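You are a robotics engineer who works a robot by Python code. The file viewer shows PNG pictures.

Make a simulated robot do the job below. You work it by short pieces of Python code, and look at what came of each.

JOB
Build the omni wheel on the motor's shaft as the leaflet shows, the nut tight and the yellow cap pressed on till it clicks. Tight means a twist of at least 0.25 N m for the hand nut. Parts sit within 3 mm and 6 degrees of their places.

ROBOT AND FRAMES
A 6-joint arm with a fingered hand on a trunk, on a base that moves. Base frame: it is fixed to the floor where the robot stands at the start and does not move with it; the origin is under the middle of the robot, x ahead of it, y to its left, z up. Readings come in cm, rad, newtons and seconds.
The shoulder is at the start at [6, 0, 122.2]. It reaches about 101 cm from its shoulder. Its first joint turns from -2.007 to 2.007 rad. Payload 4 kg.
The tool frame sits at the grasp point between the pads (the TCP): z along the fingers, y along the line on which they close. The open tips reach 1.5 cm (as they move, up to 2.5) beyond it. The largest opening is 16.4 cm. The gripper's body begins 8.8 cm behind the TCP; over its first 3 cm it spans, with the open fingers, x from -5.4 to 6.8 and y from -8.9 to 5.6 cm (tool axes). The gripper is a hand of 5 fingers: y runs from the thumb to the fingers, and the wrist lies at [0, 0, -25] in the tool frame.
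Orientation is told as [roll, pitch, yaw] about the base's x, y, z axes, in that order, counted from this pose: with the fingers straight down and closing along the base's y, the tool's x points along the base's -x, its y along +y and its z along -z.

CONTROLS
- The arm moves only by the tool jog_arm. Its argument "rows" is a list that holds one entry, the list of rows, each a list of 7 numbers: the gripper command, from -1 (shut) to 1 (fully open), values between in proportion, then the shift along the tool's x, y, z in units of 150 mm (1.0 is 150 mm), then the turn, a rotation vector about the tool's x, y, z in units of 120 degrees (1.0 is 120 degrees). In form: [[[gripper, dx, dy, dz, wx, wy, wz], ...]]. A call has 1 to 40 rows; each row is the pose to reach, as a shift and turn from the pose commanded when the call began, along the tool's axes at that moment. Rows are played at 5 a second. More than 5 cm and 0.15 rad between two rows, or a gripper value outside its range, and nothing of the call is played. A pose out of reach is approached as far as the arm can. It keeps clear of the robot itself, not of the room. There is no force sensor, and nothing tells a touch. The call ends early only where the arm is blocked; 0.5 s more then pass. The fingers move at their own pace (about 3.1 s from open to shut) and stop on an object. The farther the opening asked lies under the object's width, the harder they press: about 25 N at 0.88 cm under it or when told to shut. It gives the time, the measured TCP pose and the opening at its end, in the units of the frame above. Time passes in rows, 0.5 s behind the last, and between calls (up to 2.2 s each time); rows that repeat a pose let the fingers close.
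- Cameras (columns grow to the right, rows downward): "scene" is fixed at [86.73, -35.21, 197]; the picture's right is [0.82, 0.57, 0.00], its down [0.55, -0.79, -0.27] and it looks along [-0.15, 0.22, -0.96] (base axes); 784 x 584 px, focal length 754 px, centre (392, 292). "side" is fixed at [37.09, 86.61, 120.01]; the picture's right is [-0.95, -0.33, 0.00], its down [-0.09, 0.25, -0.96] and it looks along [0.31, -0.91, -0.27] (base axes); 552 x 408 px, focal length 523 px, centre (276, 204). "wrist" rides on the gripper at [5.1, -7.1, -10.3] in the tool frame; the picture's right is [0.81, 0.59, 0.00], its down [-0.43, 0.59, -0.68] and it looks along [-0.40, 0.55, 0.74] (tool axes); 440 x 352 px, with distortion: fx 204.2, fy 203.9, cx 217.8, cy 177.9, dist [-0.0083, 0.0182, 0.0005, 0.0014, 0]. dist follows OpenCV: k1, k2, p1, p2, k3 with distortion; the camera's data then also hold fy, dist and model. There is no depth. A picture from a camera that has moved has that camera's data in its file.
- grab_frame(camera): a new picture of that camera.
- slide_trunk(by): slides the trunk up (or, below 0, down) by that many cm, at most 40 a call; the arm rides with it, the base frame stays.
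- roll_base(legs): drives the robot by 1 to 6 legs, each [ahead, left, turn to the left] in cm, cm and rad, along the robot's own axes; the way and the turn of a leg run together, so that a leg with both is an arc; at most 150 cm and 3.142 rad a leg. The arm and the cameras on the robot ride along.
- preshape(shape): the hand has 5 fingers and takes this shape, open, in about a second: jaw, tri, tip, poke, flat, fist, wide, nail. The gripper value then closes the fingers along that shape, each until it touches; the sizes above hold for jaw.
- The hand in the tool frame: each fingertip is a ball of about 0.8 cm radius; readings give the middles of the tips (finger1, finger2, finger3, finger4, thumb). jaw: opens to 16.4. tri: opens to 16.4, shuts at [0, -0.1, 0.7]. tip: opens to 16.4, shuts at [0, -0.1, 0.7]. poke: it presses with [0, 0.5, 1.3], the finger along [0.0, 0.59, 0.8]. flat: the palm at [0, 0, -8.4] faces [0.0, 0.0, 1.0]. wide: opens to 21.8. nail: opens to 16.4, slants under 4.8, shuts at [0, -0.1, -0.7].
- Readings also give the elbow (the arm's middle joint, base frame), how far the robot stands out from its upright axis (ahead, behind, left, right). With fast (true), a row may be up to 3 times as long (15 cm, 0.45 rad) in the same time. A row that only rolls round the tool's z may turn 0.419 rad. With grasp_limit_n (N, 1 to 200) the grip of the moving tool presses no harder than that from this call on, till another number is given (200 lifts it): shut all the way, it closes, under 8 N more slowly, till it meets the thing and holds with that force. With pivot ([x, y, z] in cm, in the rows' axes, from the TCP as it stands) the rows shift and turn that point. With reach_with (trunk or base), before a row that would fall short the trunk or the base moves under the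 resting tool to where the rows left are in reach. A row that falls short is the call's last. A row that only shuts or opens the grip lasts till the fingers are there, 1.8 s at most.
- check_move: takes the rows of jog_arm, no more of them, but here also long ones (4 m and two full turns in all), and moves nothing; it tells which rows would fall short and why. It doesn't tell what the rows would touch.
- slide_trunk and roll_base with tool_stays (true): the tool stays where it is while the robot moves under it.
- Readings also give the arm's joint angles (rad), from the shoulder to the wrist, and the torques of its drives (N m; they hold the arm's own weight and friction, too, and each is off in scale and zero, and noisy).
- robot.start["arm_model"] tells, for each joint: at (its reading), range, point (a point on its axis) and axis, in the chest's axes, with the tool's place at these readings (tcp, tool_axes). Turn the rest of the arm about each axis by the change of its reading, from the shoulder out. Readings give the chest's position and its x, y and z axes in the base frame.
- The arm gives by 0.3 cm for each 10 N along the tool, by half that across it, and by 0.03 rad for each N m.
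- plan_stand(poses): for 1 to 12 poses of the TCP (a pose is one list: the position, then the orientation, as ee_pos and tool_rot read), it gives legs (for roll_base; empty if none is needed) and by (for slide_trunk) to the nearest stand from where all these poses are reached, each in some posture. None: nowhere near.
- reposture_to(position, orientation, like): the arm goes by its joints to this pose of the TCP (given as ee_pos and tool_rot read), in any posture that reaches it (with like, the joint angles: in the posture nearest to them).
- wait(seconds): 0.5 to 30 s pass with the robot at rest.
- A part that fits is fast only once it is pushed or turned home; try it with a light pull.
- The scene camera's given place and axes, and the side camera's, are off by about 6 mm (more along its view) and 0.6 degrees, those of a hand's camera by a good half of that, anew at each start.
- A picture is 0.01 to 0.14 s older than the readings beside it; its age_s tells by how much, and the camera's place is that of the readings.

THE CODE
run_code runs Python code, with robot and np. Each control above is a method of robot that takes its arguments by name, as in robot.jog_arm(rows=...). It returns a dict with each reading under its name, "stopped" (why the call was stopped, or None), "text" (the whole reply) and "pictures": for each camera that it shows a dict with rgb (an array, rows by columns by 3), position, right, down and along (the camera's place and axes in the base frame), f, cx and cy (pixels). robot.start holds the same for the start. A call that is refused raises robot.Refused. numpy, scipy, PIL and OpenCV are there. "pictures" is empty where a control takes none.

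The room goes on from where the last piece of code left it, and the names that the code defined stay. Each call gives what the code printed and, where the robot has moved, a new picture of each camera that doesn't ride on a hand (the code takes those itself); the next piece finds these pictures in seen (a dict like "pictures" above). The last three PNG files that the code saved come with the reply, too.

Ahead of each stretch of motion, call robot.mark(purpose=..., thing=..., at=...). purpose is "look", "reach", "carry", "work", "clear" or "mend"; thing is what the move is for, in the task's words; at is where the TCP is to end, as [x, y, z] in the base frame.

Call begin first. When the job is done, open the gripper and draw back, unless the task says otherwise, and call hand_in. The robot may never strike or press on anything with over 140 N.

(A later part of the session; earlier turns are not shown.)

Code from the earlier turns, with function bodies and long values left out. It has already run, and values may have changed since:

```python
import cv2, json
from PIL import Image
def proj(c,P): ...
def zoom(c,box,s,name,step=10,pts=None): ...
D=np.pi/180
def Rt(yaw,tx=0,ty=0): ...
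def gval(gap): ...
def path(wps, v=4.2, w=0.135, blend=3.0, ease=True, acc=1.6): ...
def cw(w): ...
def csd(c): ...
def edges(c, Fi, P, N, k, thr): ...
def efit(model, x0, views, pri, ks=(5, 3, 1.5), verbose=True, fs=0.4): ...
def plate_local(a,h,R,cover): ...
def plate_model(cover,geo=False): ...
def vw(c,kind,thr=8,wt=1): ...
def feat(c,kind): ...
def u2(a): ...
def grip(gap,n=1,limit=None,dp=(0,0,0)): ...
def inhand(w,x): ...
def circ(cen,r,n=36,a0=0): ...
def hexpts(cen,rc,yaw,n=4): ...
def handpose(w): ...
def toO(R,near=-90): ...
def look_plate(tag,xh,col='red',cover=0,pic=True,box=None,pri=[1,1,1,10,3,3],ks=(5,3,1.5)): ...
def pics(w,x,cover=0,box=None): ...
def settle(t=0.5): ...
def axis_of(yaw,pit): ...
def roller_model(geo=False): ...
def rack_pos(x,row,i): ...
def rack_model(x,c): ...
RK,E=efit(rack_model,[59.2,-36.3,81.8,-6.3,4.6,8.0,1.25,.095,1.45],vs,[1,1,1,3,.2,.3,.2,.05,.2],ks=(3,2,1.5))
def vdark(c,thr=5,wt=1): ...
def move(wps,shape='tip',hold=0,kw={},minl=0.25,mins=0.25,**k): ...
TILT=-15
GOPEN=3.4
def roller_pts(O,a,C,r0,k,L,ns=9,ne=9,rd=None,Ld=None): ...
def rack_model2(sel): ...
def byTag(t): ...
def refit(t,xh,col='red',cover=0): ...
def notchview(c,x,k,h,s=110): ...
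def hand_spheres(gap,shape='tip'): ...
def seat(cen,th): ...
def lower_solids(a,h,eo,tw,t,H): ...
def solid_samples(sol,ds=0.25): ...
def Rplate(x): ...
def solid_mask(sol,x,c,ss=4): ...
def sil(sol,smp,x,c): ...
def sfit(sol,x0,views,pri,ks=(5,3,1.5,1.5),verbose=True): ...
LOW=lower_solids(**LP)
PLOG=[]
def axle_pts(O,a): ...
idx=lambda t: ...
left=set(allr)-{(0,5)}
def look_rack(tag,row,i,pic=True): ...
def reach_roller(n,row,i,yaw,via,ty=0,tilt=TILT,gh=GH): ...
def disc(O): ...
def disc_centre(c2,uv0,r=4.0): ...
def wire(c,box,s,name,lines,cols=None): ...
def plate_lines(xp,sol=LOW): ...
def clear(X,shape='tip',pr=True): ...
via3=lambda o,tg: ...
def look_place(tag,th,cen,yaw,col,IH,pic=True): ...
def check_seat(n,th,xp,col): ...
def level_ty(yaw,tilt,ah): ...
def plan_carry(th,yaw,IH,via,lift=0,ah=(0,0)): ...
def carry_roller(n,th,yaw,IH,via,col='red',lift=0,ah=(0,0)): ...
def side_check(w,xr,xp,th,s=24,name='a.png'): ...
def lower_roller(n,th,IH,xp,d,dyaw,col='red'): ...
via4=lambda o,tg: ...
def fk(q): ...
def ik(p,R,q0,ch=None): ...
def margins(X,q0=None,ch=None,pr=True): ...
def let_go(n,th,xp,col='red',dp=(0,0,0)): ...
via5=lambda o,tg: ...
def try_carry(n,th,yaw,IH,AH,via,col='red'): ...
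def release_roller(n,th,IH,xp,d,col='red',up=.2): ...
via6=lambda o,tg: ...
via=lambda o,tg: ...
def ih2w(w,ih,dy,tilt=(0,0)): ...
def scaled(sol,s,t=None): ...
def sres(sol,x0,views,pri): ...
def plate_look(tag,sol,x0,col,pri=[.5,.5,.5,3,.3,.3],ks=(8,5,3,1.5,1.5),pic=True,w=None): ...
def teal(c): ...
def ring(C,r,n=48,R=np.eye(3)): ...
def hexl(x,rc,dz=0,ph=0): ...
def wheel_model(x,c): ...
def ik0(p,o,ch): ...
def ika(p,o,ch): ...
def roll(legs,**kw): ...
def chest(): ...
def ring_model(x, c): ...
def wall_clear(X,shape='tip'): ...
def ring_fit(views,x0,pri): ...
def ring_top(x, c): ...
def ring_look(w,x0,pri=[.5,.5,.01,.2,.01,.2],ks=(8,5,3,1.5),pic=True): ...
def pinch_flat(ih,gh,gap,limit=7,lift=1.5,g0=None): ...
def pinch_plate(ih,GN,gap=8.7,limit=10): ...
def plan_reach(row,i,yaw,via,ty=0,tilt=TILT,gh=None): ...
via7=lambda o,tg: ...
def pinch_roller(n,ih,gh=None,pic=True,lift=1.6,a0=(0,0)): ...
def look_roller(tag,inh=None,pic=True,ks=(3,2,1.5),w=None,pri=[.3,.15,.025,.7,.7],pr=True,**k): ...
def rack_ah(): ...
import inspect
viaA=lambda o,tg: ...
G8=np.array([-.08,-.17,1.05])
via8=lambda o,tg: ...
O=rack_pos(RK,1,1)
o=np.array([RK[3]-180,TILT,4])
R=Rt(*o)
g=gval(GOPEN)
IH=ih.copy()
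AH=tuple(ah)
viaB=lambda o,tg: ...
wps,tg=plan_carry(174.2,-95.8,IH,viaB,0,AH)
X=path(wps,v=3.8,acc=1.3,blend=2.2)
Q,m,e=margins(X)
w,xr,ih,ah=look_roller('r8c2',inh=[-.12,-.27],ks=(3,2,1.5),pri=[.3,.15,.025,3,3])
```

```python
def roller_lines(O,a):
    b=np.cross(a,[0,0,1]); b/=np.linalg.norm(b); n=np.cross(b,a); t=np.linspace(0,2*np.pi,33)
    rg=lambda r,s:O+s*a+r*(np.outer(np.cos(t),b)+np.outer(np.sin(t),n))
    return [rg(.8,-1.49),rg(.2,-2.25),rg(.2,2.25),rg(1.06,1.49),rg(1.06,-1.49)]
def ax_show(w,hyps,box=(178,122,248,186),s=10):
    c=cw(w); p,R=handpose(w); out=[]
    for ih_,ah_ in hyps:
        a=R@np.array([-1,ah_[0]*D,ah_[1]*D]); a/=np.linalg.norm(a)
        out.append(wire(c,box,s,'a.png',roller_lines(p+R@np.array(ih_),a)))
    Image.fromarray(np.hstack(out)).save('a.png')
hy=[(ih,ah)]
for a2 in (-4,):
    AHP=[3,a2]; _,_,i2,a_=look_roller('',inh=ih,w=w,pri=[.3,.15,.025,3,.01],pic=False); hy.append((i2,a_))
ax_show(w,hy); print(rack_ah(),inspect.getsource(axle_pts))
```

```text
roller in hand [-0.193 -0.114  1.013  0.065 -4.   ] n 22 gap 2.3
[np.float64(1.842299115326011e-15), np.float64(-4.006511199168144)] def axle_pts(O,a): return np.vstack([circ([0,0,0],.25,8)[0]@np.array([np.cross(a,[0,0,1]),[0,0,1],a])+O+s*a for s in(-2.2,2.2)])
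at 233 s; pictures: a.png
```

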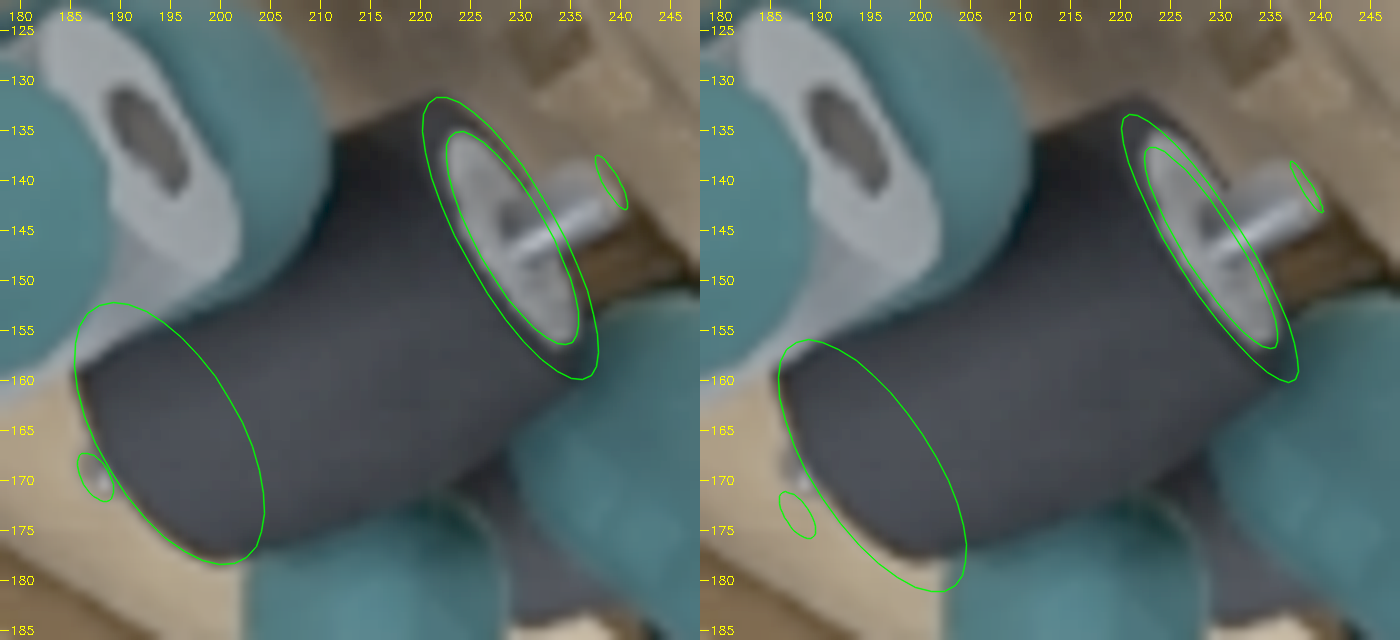

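```python
IH=ih.copy(); AH=tuple(ah); AHP=list(ah)
viaB=lambda o,tg:[(np.array([61.0,-29,92.5]),(-174,-15,2)),(np.array([56.0,-19,96.]),(-116,-18,0)),(tg+[-1.2,-.5,5.0],o)]
wps,tg=plan_carry(174.2,-95.8,IH,viaB,0,AH); print(tg,wps[-1]); X=path(wps,v=3.8,acc=1.3,blend=2.2); clear(X,'hold'); Q,m,e=margins(X); print(Q[:,5].min())
for x in X: print(x[:6].round(1),np.round(clear(x[None],'hold',False),1))
```

```text
[59.753 -8.893 89.861] (array([59.753, -8.893, 91.561]), array([-95.636, -20.   ,  -1.739]), np.float64(-0.8292682926829268), 1.5)
rows 16 clear: leaflet 2.1 shaft 2.1 table 2.7 wheel -0.8 (row 15; inner rows 1.9)
joint margins [1.39 0.61 9.   0.15 1.78 0.93 0.63] max step [0.07 0.11 0.   0.07 0.07 0.03 0.13] ik err 0.00 end [-0.56  0.51  0.    2.24 -1.09  0.27  1.7 ]
0.26607037197982175
[  63.5  -29.2   85.7 -184.6  -15.     3.7] [2.1 8.1 2.7]
[  62.6  -29.1   88.  -181.   -15.     3.1] [4.2 8.  5.1]
[  61.4  -28.9   91.3 -175.4  -15.     2.3] [7.3 8.8 8.5]
[  60.5  -27.9   92.8 -167.8  -15.3    1.8] [ 9.7  8.8 10.1]
[  59.8  -26.6   93.3 -160.1  -15.7    1.5] [11.6  8.9 10.7]
[  59.1  -25.3   93.8 -152.5  -16.1    1.3] [13.6  6.1 11.2]
[  58.5  -24.    94.3 -144.9  -16.5    1. ] [15.5  3.5 11.6]
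[  57.8  -22.7   94.7 -137.2  -16.9    0.7] [17.5  2.1 12.1]
[  57.2  -21.3   95.2 -129.6  -17.3    0.5] [19.5  2.8 12.6]
[  56.6  -19.9   95.6 -122.   -17.7    0.2] [21.4  4.5 13.1]
[  56.4  -18.    95.8 -114.3  -18.2   -0.2] [22.1  6.  13.2]
[  57.2  -14.6   95.5 -106.7  -18.9   -0.8] [21.7  6.4 12.8]
[ 58.1 -11.2  95.1 -99.5 -19.6  -1.4] [21.2  4.1 12.2]
[ 58.9  -9.3  93.9 -95.8 -20.   -1.7] [20.2  3.1 11. ]
[ 59.4  -9.   92.4 -95.6 -20.   -1.7] [19.   2.6  9.6]
[ 59.8  -8.9  91.6 -95.6 -20.   -1.7] [18.4  2.3  8.7]
at 233 s; pictures: none, as the robot has not moved
```

```python
w,xr,xp,d,dyaw=carry_roller(8,174.2,-95.8,IH,viaB,'blue',ah=AH); side_check(w,xr,xp,174.2,name='c.png')
```

```text
rows 16 clear: leaflet 2.1 shaft 2.1 table 2.7 wheel -0.8 (row 15; inner rows 1.9)
t 236.4 pos [59.83 -8.99 91.35] err [ 0.077 -0.097 -0.211] roterr(deg) [-0.109  0.312 -0.092] gap 2.24 stopped None
roller in hand [-0.076 -0.274  1.009  0.254  2.175] n 22 gap 2.24
sfit [65.241 -9.55  88.323 24.254 -0.079 -0.424] bias -0.00 n [128] medres 0.347 sig [0.041 0.018 0.033 0.186]
to seat: radial 0.23 tang -0.24 z -1.41  dyaw -0.4 pitch -0.1
at 236 s; pictures: scene, side, a.png, b.png, c.png
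```

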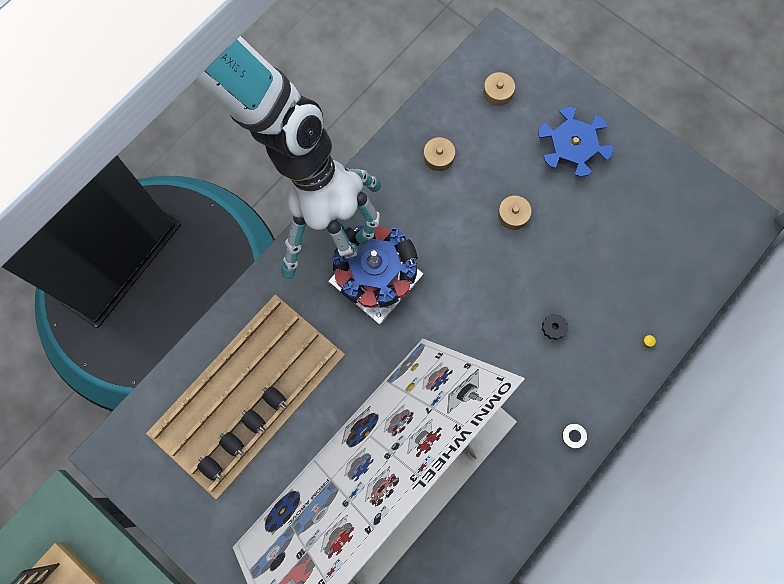

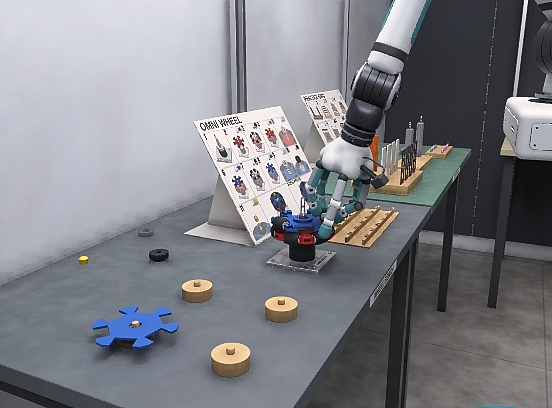

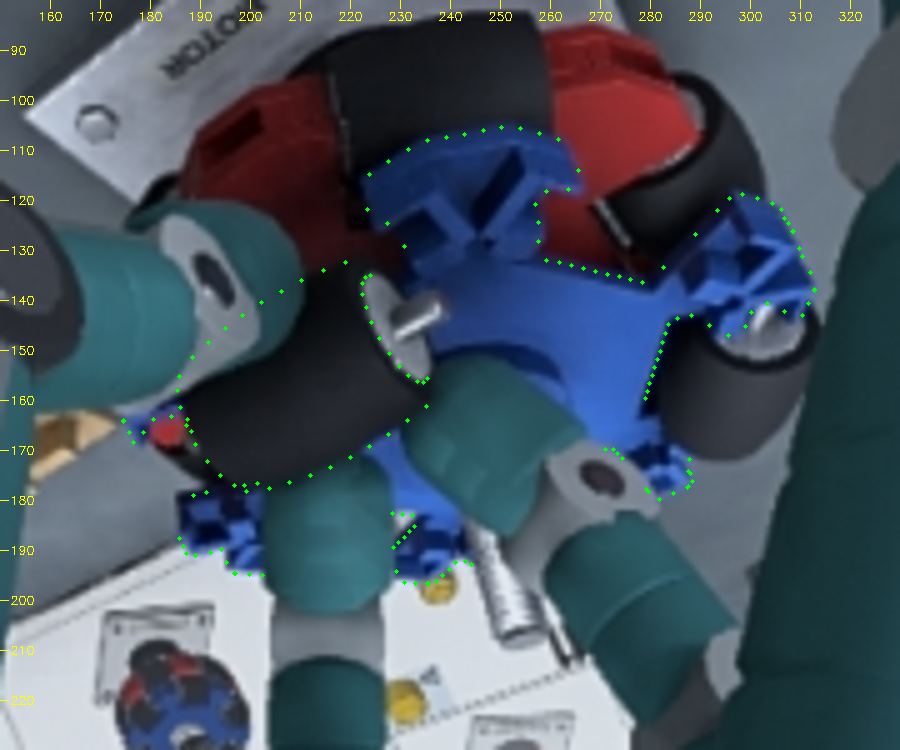

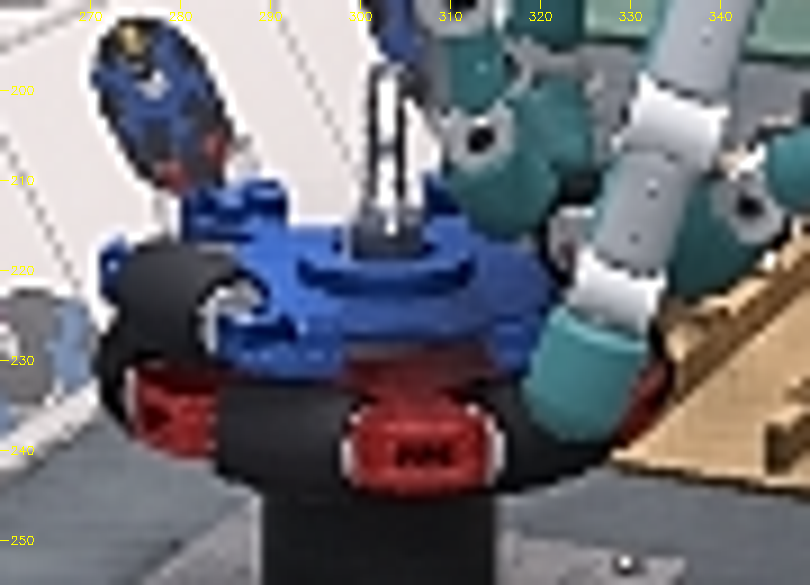

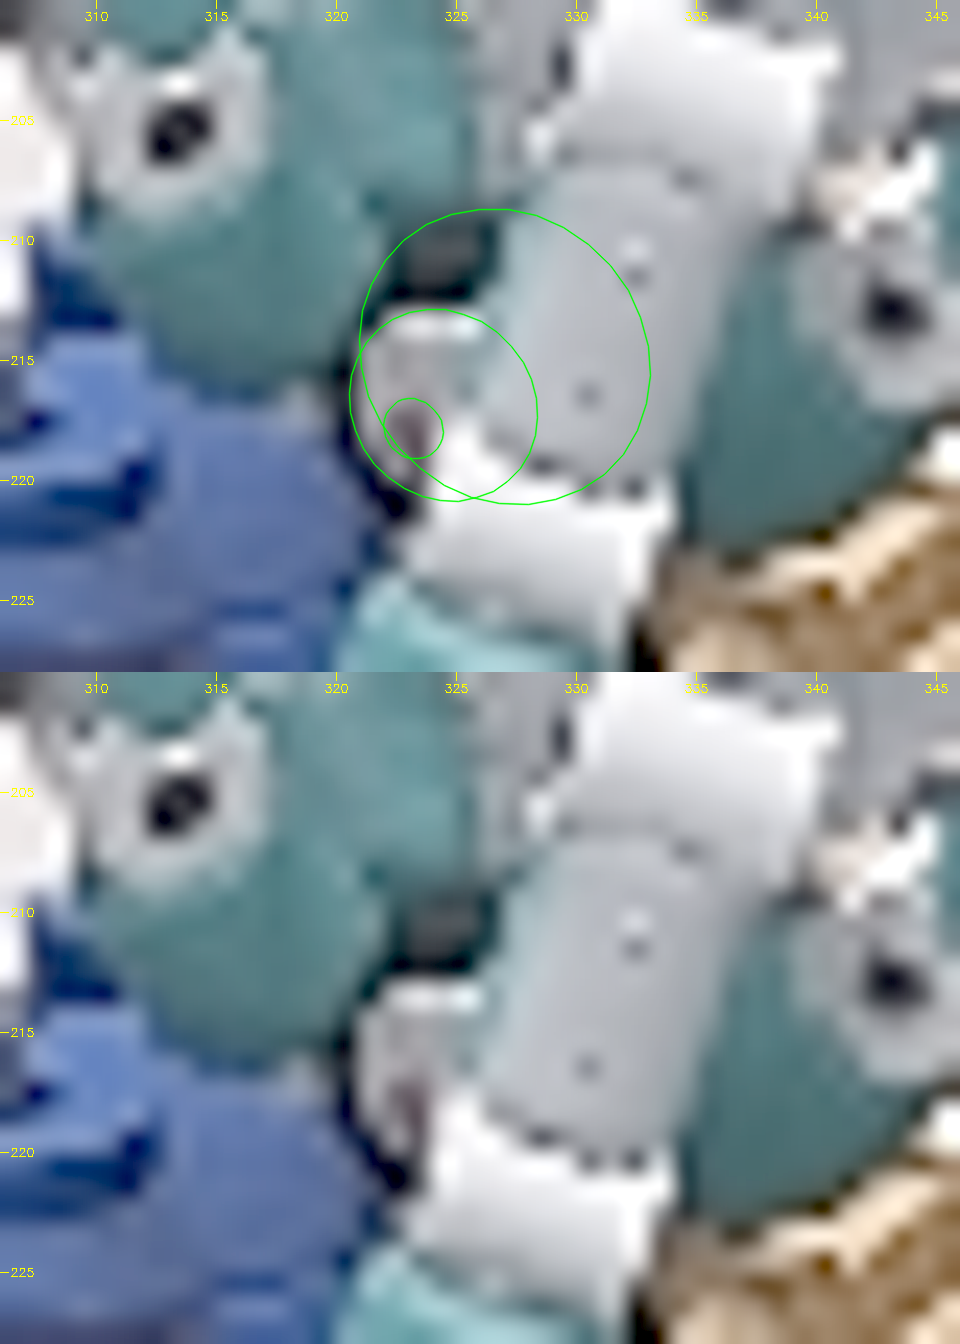

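```python
w,xr,xp,d,dyaw=lower_roller(8,174.2,IH,xp,d*[.85,.85,1],dyaw,'blue')
```

```text
t 237.2 pos [59.69 -8.91 90.68] err [ 0.11  -0.24  -0.223] roterr(deg) [-0.102  0.37   0.109] gap 2.35 stopped None
roller in hand [-0.068 -0.155  0.997  2.938  1.749] n 25 gap 2.35
sfit [65.33  -9.639 88.294 24.354  0.041 -0.448] bias 0.07 n [117] medres 0.217 sig [0.035 0.017 0.027 0.149]
to seat: radial 0.13 tang -0.04 z -0.85  dyaw -2.6 pitch 1.1
at 237 s; pictures: scene, side, a.png, b.png
```

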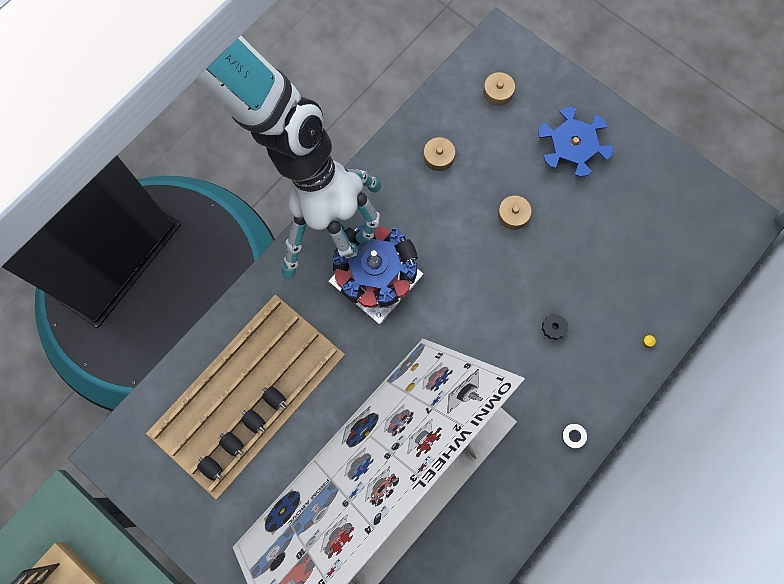

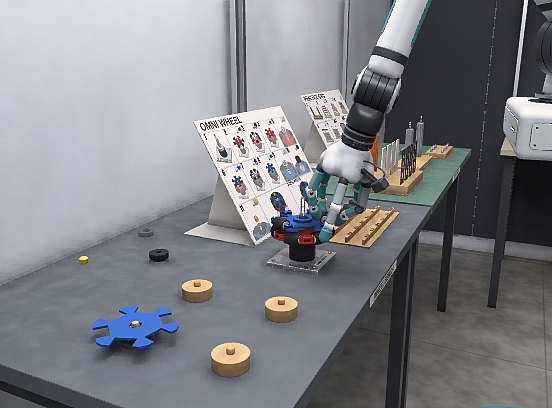

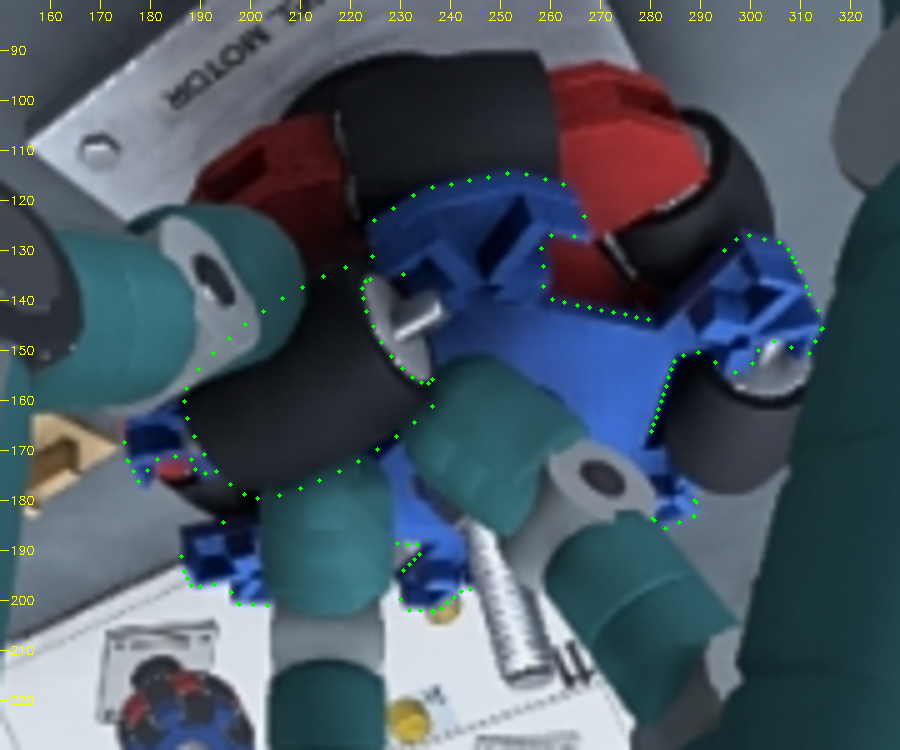

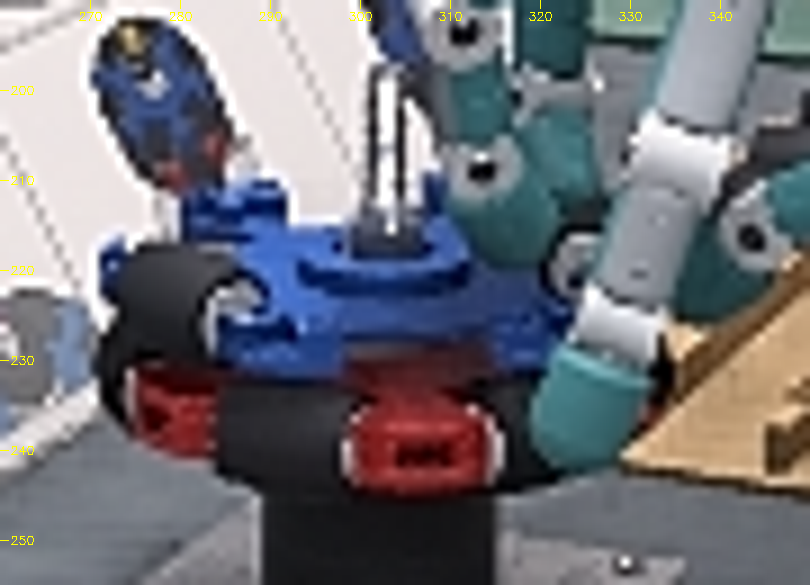

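```python
def disc_shift(wa,wb,box=(219,130,241,160)):
    A=cw(wa)['rgb'].mean(2).astype(np.float32); B=cw(wb)['rgb'].mean(2).astype(np.float32); s=4; m=4
    up=lambda I:cv2.resize(I,None,fx=s,fy=s,interpolation=cv2.INTER_CUBIC)
    T=up(A[box[1]:box[3],box[0]:box[2]]); I=up(B[box[1]-m:box[3]+m,box[0]-m:box[2]+m]); r=cv2.matchTemplate(I,T,cv2.TM_CCOEFF_NORMED); v,u=np.unravel_index(r.argmax(),r.shape)
    return u/s-m,v/s-m,float(r.max())
print(disc_shift(byTag('r8c2'),byTag('r8e')),disc_shift(byTag('r8c2'),byTag('r8f')))
def look_place(tag,th,cen,yaw,col,IH,pic=True,w=None):
    w,xr,ih,ah=look_roller(tag,inh=IH,pic=False,w=w,ks=(1.5,1.5),pri=[.03,.012,.01,.15,.15]); c=cw(w)
    xp,pp=sfit(LOW,[*cen,yaw,0,0],[vw(c,col)],[.5,.5,.3,3,1,1],ks=(6,4,3,1.5,1.5)); PLOG.append((tag,xp))
    thn=xp[3]+30+60*np.round((th-xp[3]-30)/60)
    d=seat(xp[:3],thn)-xr[:3]; dyaw=(thn+90-xr[3]+90)%180-90
    print('to seat: radial %.2f tang %.2f z %.2f  dyaw %.1f pitch %.1f'%(d@u2(thn),d@u2(thn+90),d[2],dyaw,xr[4]))
    if pic:
        p,R=handpose(w); a=R@np.array([-1,ah[0]*D,ah[1]*D]); a/=np.linalg.norm(a)
        zoom(c,(150,80,330,230),5,'a.png',pts=np.vstack([proj(c,roller_model()(np.r_[p+R@ih,xr[3:]],c)[0]),pp[0],proj(c,roller_lines(p+R@ih,a)[0][::3])]))
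        c2=csd(w['side']); zoom(c2,(260,190,350,255),9,'b.png')
    return w,xr,xp,d,dyaw
w,xr,xp,d,dyaw=look_place('r8f',174.2,xp[:3],xp[3],'blue',IH,w=w); side_check(w,xr,xp,174.2,name='c.png')
```

```text
(np.float64(0.0), np.float64(0.0), 0.7931065559387207) (np.float64(0.0), np.float64(0.0), 0.7993627190589905)
roller in hand [-0.081 -0.27   1.001 -0.149  1.701] n 20 gap 2.35
sfit [65.341 -9.646 88.284 24.366  0.079 -0.441] bias 0.12 n [118] medres 0.215 sig [0.032 0.015 0.025 0.146]
to seat: radial 0.01 tang -0.05 z -0.82  dyaw 0.4 pitch 0.1
at 237 s; pictures: a.png, b.png, c.png
```

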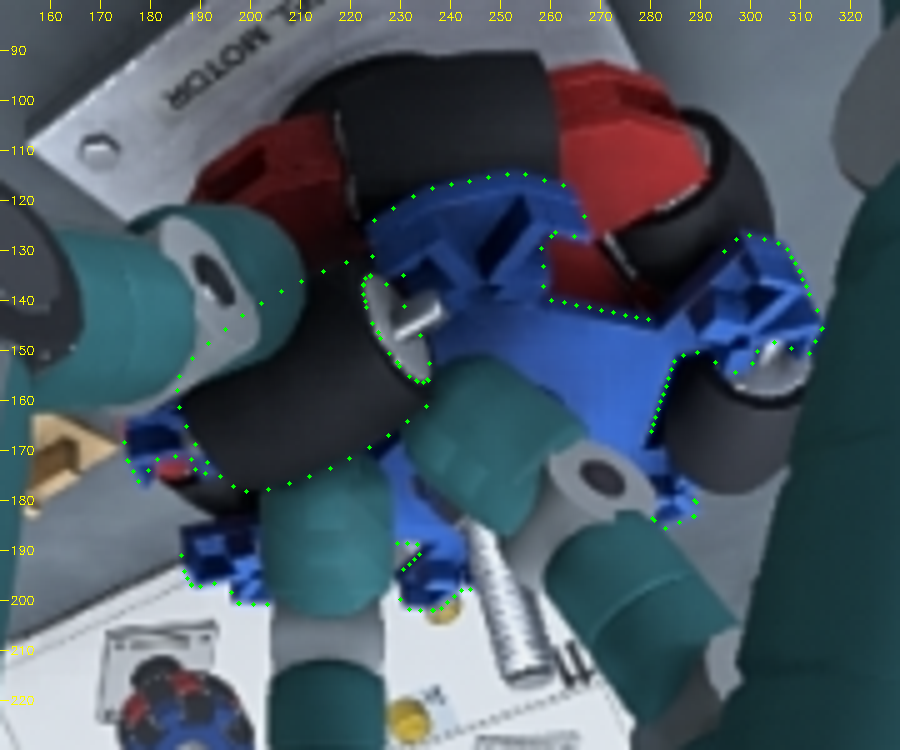

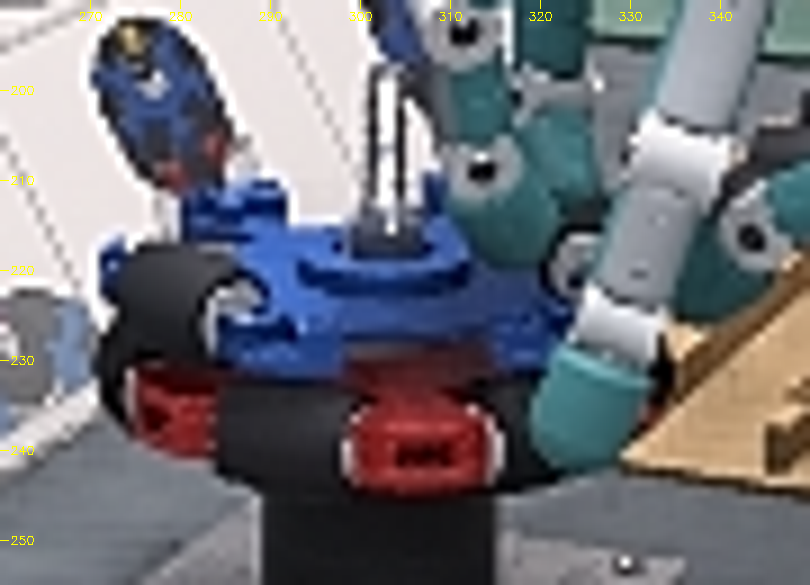

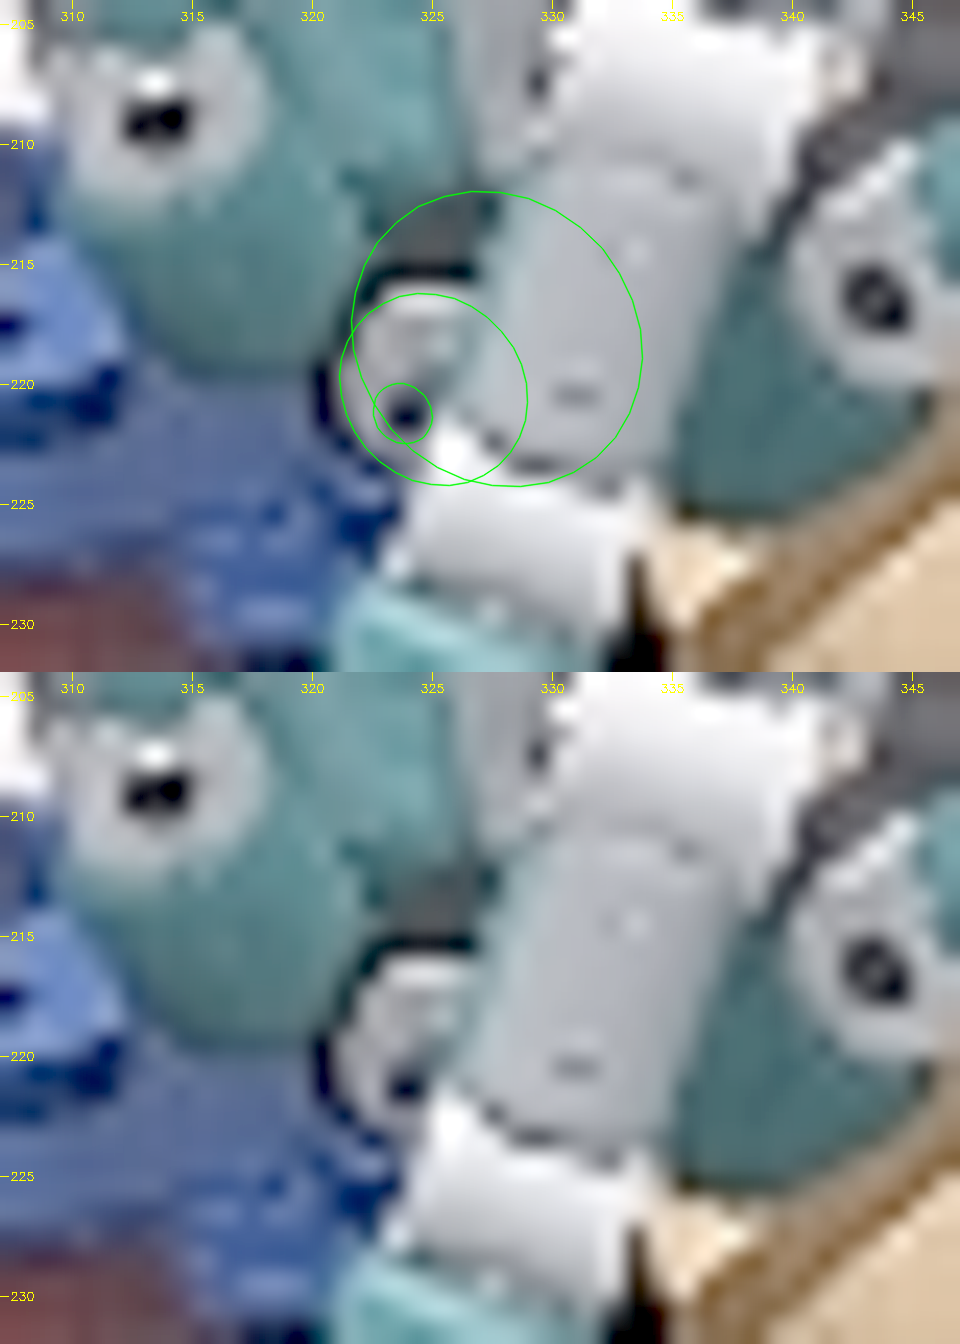

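```python
res=release_roller(8,174.2,IH,xp,d,'blue')
G9=np.array([-.03,-.17,1.05])
via9=lambda o,tg:[(np.array([56.5,-10,97.]),(-103,-17,0)),(np.array([56.5,-22,97.]),(-125,-16,1)),(np.array([60.5,-32,94.]),(-176,-15,3))]
print(plan_reach(1,2,RK[3]-180,via9,ty=4,gh=G9))
```

```text
t 237.9 pos [59.56 -8.81 90.13] err [-0.016 -0.189 -0.154] roterr(deg) [-0.108  0.313  0.225] gap 2.35 stopped None
roller in hand [-0.083 -0.269  1.    -0.149  1.695] n 19 gap 2.35
sfit [65.253 -9.629 88.315 24.526 -0.386 -0.117] bias 0.06 n [117] medres 0.335 sig [0.038 0.019 0.026 0.189]
to seat: radial -0.07 tang -0.04 z -0.29  dyaw 0.3 pitch 0.2
t 240.2 pos [58.63 -8.64 93.05] err [ 0.065 -0.215 -0.052] roterr(deg) [-0.335  0.127  0.159] gap 3.27 stopped None
sfit [65.246 -9.63  88.446 24.198 -0.241 -0.179] bias 0.06 n [176] medres 0.261 sig [0.033 0.017 0.029 0.165]
fit [ 60.103  -9.036  88.708 265.006   0.363] n [28] medres 0.121
seated? radial -0.07 tang -0.07 (if z is right), pitch 0.4
[ 63.299 -34.176  82.862]
rows 18 clear: leaflet 0.2 shaft 3.5 table 0.4 wheel 2.8 (row 0; inner rows 4.9)
joint margins [1.39 0.58 9.   0.16 2.1  0.93 0.59] max step [0.09 0.11 0.   0.08 0.09 0.03 0.13] ik err 0.00 end [-0.02  0.8   0.    2.02 -0.76  0.39  2.41]
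min j6 0.31
True
at 240 s; pictures: scene, side, a.png, b.png
```

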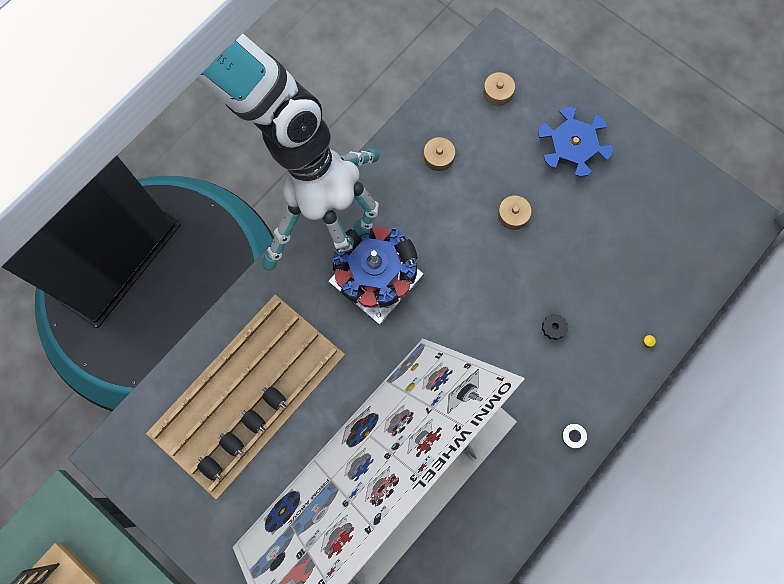

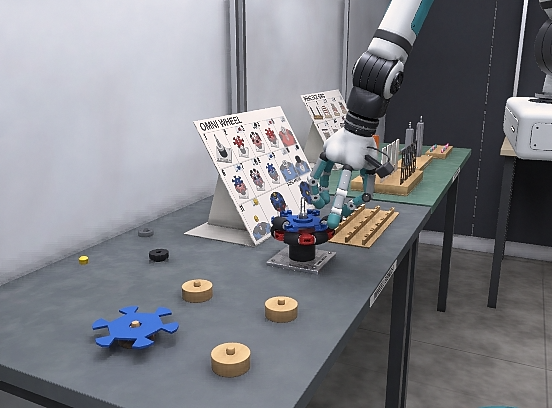

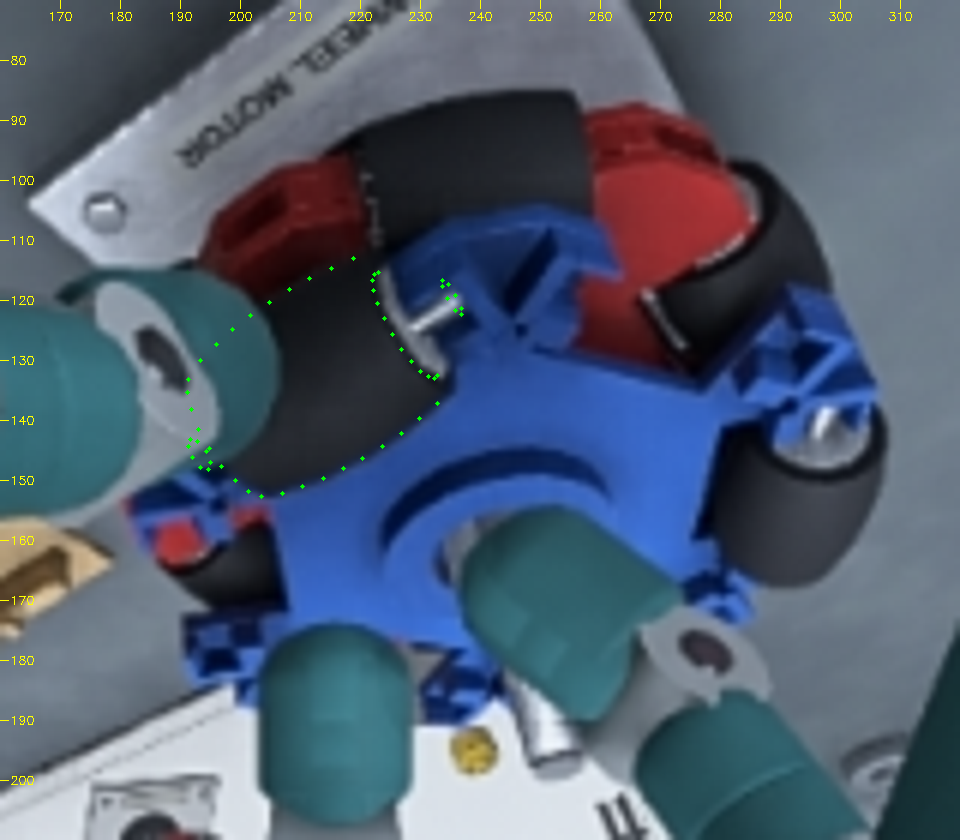

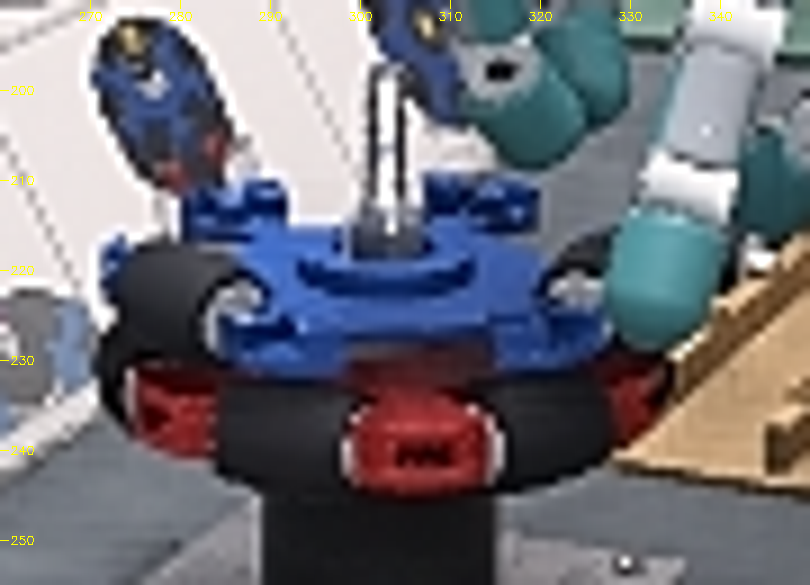

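```python
G9=np.array([-.08,-.17,1.05])
via9=lambda o,tg:[(np.array([56.5,-10,97.]),(-90,-17,0)),(np.array([56.5,-27,97.]),(-52,-16,-2)),(np.array([59.5,-45,93.5]),(-15,-15,-5))]
for sk,ty in ((0,-4),(0,-6),(-2,-5),(-4,-6),(-4,-4)):
    print(sk,ty,plan_reach(1,5,RK[3]+sk,via9,ty=ty,gh=G9))
```

```text
[ 61.645 -48.065  82.854]
rows 18 clear: leaflet -0.2 shaft 3.6 table 0.4 wheel 2.9 (row 0; inner rows 5.8)
joint margins [1.37 0.54 9.   0.09 2.11 0.8  0.5 ] max step [0.13 0.12 0.   0.12 0.39 0.06 0.63] ik err 0.00 end [ 0.56  0.86  0.    1.87  0.55  0.53 -2.5 ]
min j6 0.17
0 -4 False
[ 61.609 -48.059  82.849]
rows 18 clear: leaflet 0.0 shaft 3.6 table 0.4 wheel 2.9 (row 0; inner rows 5.8)
joint margins [1.36 0.54 9.   0.09 2.11 0.83 0.42] max step [0.13 0.11 0.   0.1  0.39 0.06 0.63] ik err 0.00 end [ 0.57  0.85  0.    1.9   0.63  0.5  -2.58]
min j6 0.17
0 -6 False
[ 61.624 -48.055  82.852]
rows 18 clear: leaflet 0.0 shaft 3.6 table 0.4 wheel 2.9 (row 0; inner rows 5.8)
joint margins [1.36 0.54 9.   0.09 2.11 0.83 0.48] max step [0.13 0.11 0.   0.1  0.39 0.06 0.63] ik err 0.00 end [ 0.56  0.85  0.    1.9   0.6   0.5  -2.52]
min j6 0.17
-2 -5 False
[ 61.604 -48.045  82.849]
rows 18 clear: leaflet 0.3 shaft 3.6 table 0.4 wheel 2.9 (row 0; inner rows 5.8)
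joint margins [1.36 0.54 9.   0.09 2.11 0.85 0.46] max step [0.13 0.1  0.   0.1  0.39 0.06 0.63] ik err 0.00 end [ 0.57  0.84  0.    1.92  0.66  0.47 -2.55]
min j6 0.17
-4 -6 True
[ 61.639 -48.053  82.854]
rows 18 clear: leaflet 0.0 shaft 3.6 table 0.4 wheel 2.9 (row 0; inner rows 5.8)
joint margins [1.37 0.54 9.   0.09 2.11 0.82 0.54] max step [0.13 0.11 0.   0.11 0.39 0.06 0.63] ik err 0.00 end [ 0.56  0.85  0.    1.89  0.58  0.51 -2.47]
min j6 0.17
-4 -4 False
at 240 s; pictures: none, as the robot has not moved
```

```python
via9=lambda o,tg:[(np.array([58,-10.5,97.3]),(-91,-11,0)),(np.array([59.5,-27,97.]),(-55,-6,0)),(np.array([60.2,-46,93.5]),(-16,-13,-5))]
print(plan_reach(1,5,RK[3]-4,via9,ty=-6,gh=G9))
```

```text
[ 61.604 -48.045  82.849]
rows 18 clear: leaflet 0.3 shaft 3.3 table 0.4 wheel 2.7 (row 0; inner rows 5.7)
joint margins [1.36 0.62 9.   0.27 2.2  0.86 0.46] max step [0.1  0.11 0.   0.08 0.32 0.05 0.43] ik err 0.00 end [ 0.57  0.84  0.    1.92  0.66  0.47 -2.55]
min j6 0.31
True
at 240 s; pictures: none, as the robot has not moved
```

```python
w,ih=reach_roller(9,1,5,RK[3]-4,via9,ty=-6,gh=G9)
```

```text
rows 16 clear: leaflet 1.9 shaft 3.3 table 3.1 wheel 2.6 (row 0; inner rows 5.7)
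t 244.5 pos [ 61.06 -49.02  85.56] err [-0.127 -0.319  0.022] roterr(deg) [-0.096  0.146 -0.09 ] gap 3.38 stopped None
rack fit [ 61.684 -48.093  81.926] roller [-0.003 -0.006  0.   ] n 27 in hand [-0.026  0.014  3.795]
at 244 s; pictures: scene, side, a.png
```

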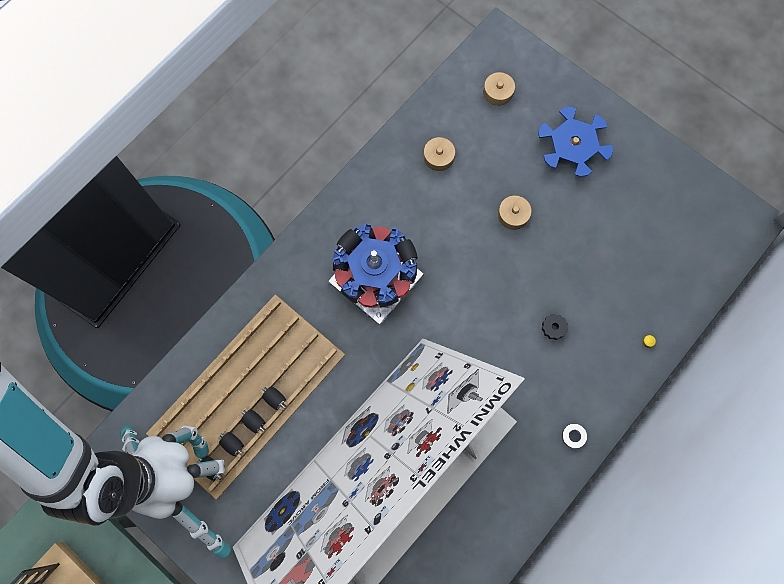

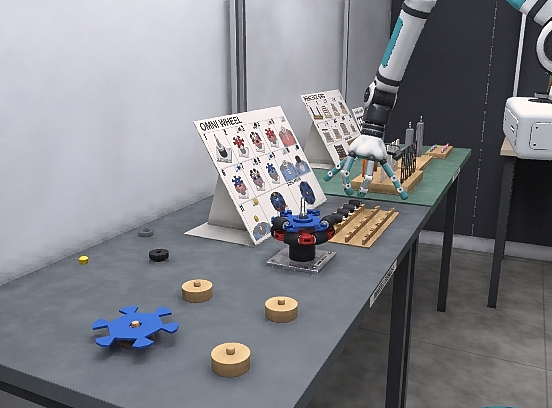

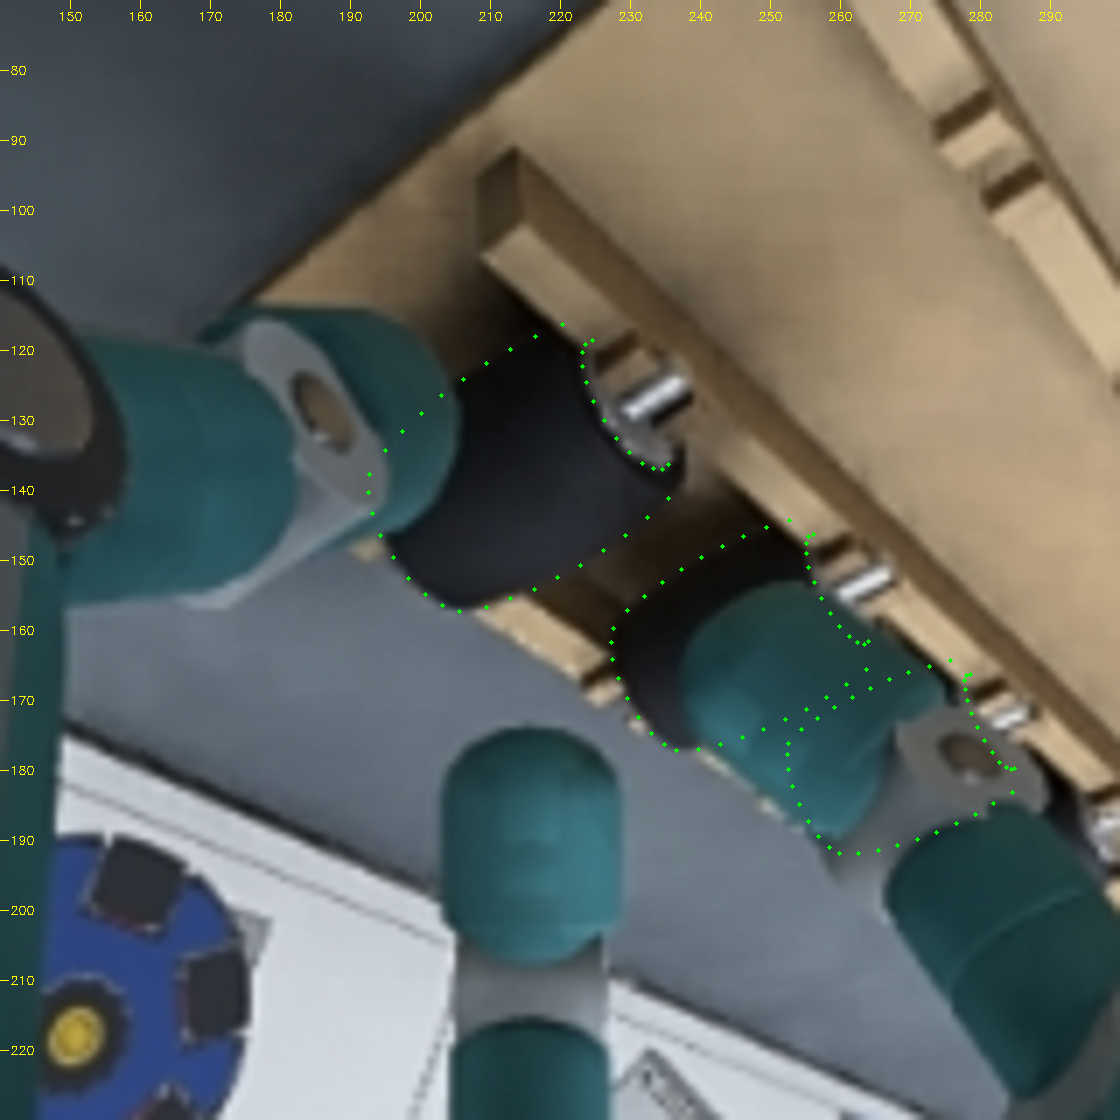

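```python
AHP=rack_ah(); print(AHP); w,xr,ih,ah=pinch_roller(9,ih+[0,0,.04],G9); left.discard((1,5))
_,xr,ih2,ah2=look_roller('',inh=[ih[0],-.27],w=w,ks=(3,2,1.5),pri=[.3,.15,.025,3,5],pic=False)
ax_show(w,[(ih,ah),(ih2,ah2)])
```

```text
[np.float64(3.8987258665896434), np.float64(7.072443818929929)]
t 247.5 pos [ 61.54 -48.19  84.44] err [-0.041 -0.328 -0.065] roterr(deg) [-0.096  0.146 -0.09 ] gap 2.12 stopped None
[[10.03, -3.19, -0.09], [1.14, 1.61, 0.66], [-1.18, 1.63, 0.71], [-9.32, -3.03, 0.31], [0.02, -1.8, 0.74]]
roller in hand [ 0.026 -0.271  1.003  2.411  8.039] n 24 gap 2.12
roller in hand [ 0.026 -0.271  1.003  2.395  8.044] n 24 gap 2.12
at 247 s; pictures: scene, side, a.png
```

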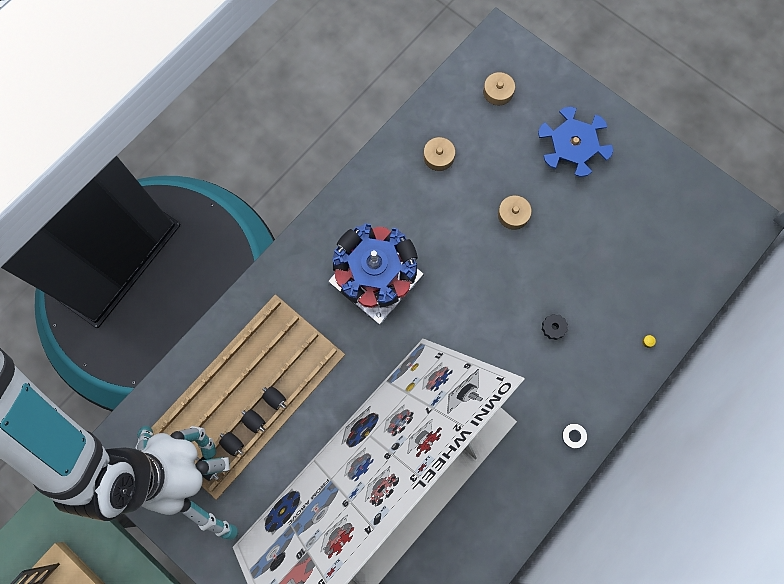

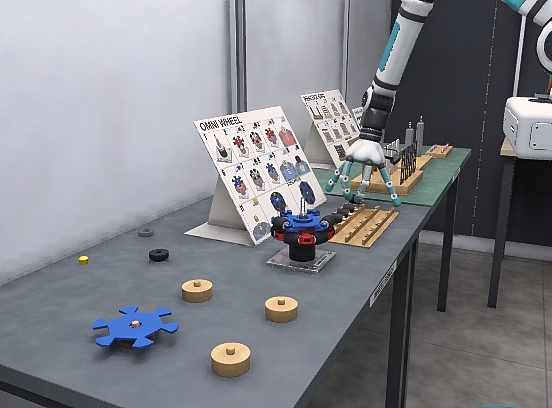

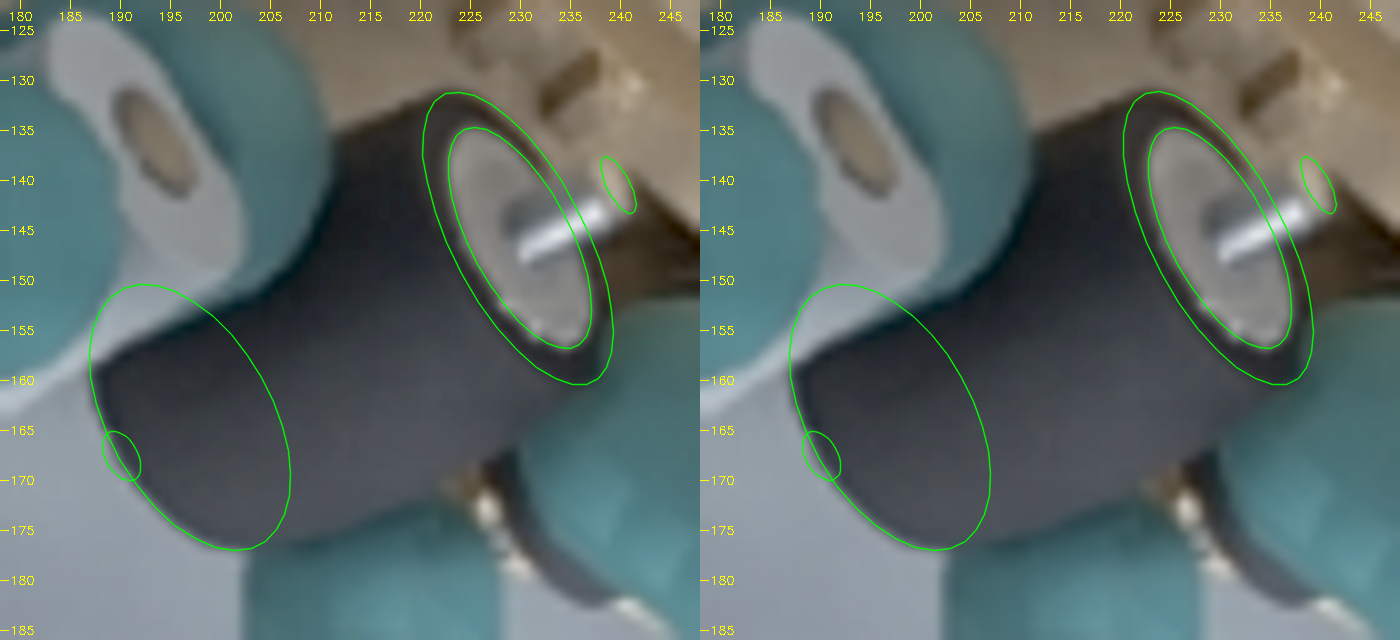

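```python
IH=ih.copy(); AH=tuple(ah); AHP=list(ah)
viaC=lambda o,tg:[(np.array([61.3,-46,91.]),(-7,-15,-6)),(np.array([64,-22,95.5]),(15,-19,-7)),(tg+[0,-.6,5.0],o)]
wps,tg=plan_carry(-65.8,24.2,IH,viaC,0,AH); print(tg,wps[-1]); X=path(wps,v=3.8,acc=1.3,blend=2.2); clear(X,'hold'); Q,m,e=margins(X); print(Q[:,5].min())
for x in X: print(x[:6].round(1),np.round(clear(x[None],'hold',False),1))
print(np.round(clear(np.r_[tg,X[-1,3:]][None],'hold'),1))
```

```text
[ 67.143 -14.456  89.861] (array([ 67.143, -14.456,  91.561]), array([ 21.66 , -20.   ,  -7.118]), np.float64(-0.8292682926829268), 1.5)
rows 14 clear: leaflet 1.7 shaft 2.2 table 2.3 wheel -0.8 (row 13; inner rows 4.6)
joint margins [1.4  0.82 9.   0.47 2.21 0.74 0.51] max step [0.08 0.08 0.   0.07 0.04 0.04 0.03] ik err 0.00 end [-0.1   0.68  0.    1.9   0.65  0.64 -2.37]
0.5023715593430401
[ 61.5 -47.6  85.6  -9.8 -15.   -6. ] [ 1.7 33.8  2.3]
[ 61.4 -46.9  87.9  -8.6 -15.   -6. ] [ 3.  33.2  4.5]
[ 61.4 -45.3  90.8  -6.4 -15.1  -6. ] [ 4.6 31.9  7.5]
[ 61.8 -41.8  91.8  -3.1 -15.7  -6.2] [ 5.  28.6  8.4]
[ 62.2 -38.1  92.5   0.2 -16.3  -6.3] [ 5.2 25.1  9.1]
[ 62.6 -34.5  93.1   3.5 -16.9  -6.5] [ 5.5 21.6  9.7]
[ 63.  -30.9  93.8   6.8 -17.5  -6.6] [ 5.9 18.  10.3]
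[ 63.4 -27.3  94.5  10.1 -18.1  -6.8] [ 6.3 14.5 10.9]
[ 63.8 -23.7  95.2  13.4 -18.7  -6.9] [ 6.6 11.  11.6]
[ 64.8 -20.2  95.3  16.7 -19.3  -7. ] [ 6.3  7.6 11.7]
[ 66.3 -17.   95.   19.8 -19.7  -7.1] [ 5.3  4.6 11.4]
[ 67.1 -15.   93.9  21.6 -20.   -7.1] [ 4.3  2.8 10.3]
[ 67.1 -14.6  92.5  21.7 -20.   -7.1] [3.6 2.4 8.8]
[ 67.1 -14.5  91.6  21.7 -20.   -7.1] [3.2 2.2 7.9]
rows 1 clear: leaflet 2.3 shaft 1.8 table 6.2 wheel -1.0 (row 0; inner rows 9.0)
[2.3 1.8 6.2]
at 247 s; pictures: none, as the robot has not moved
```

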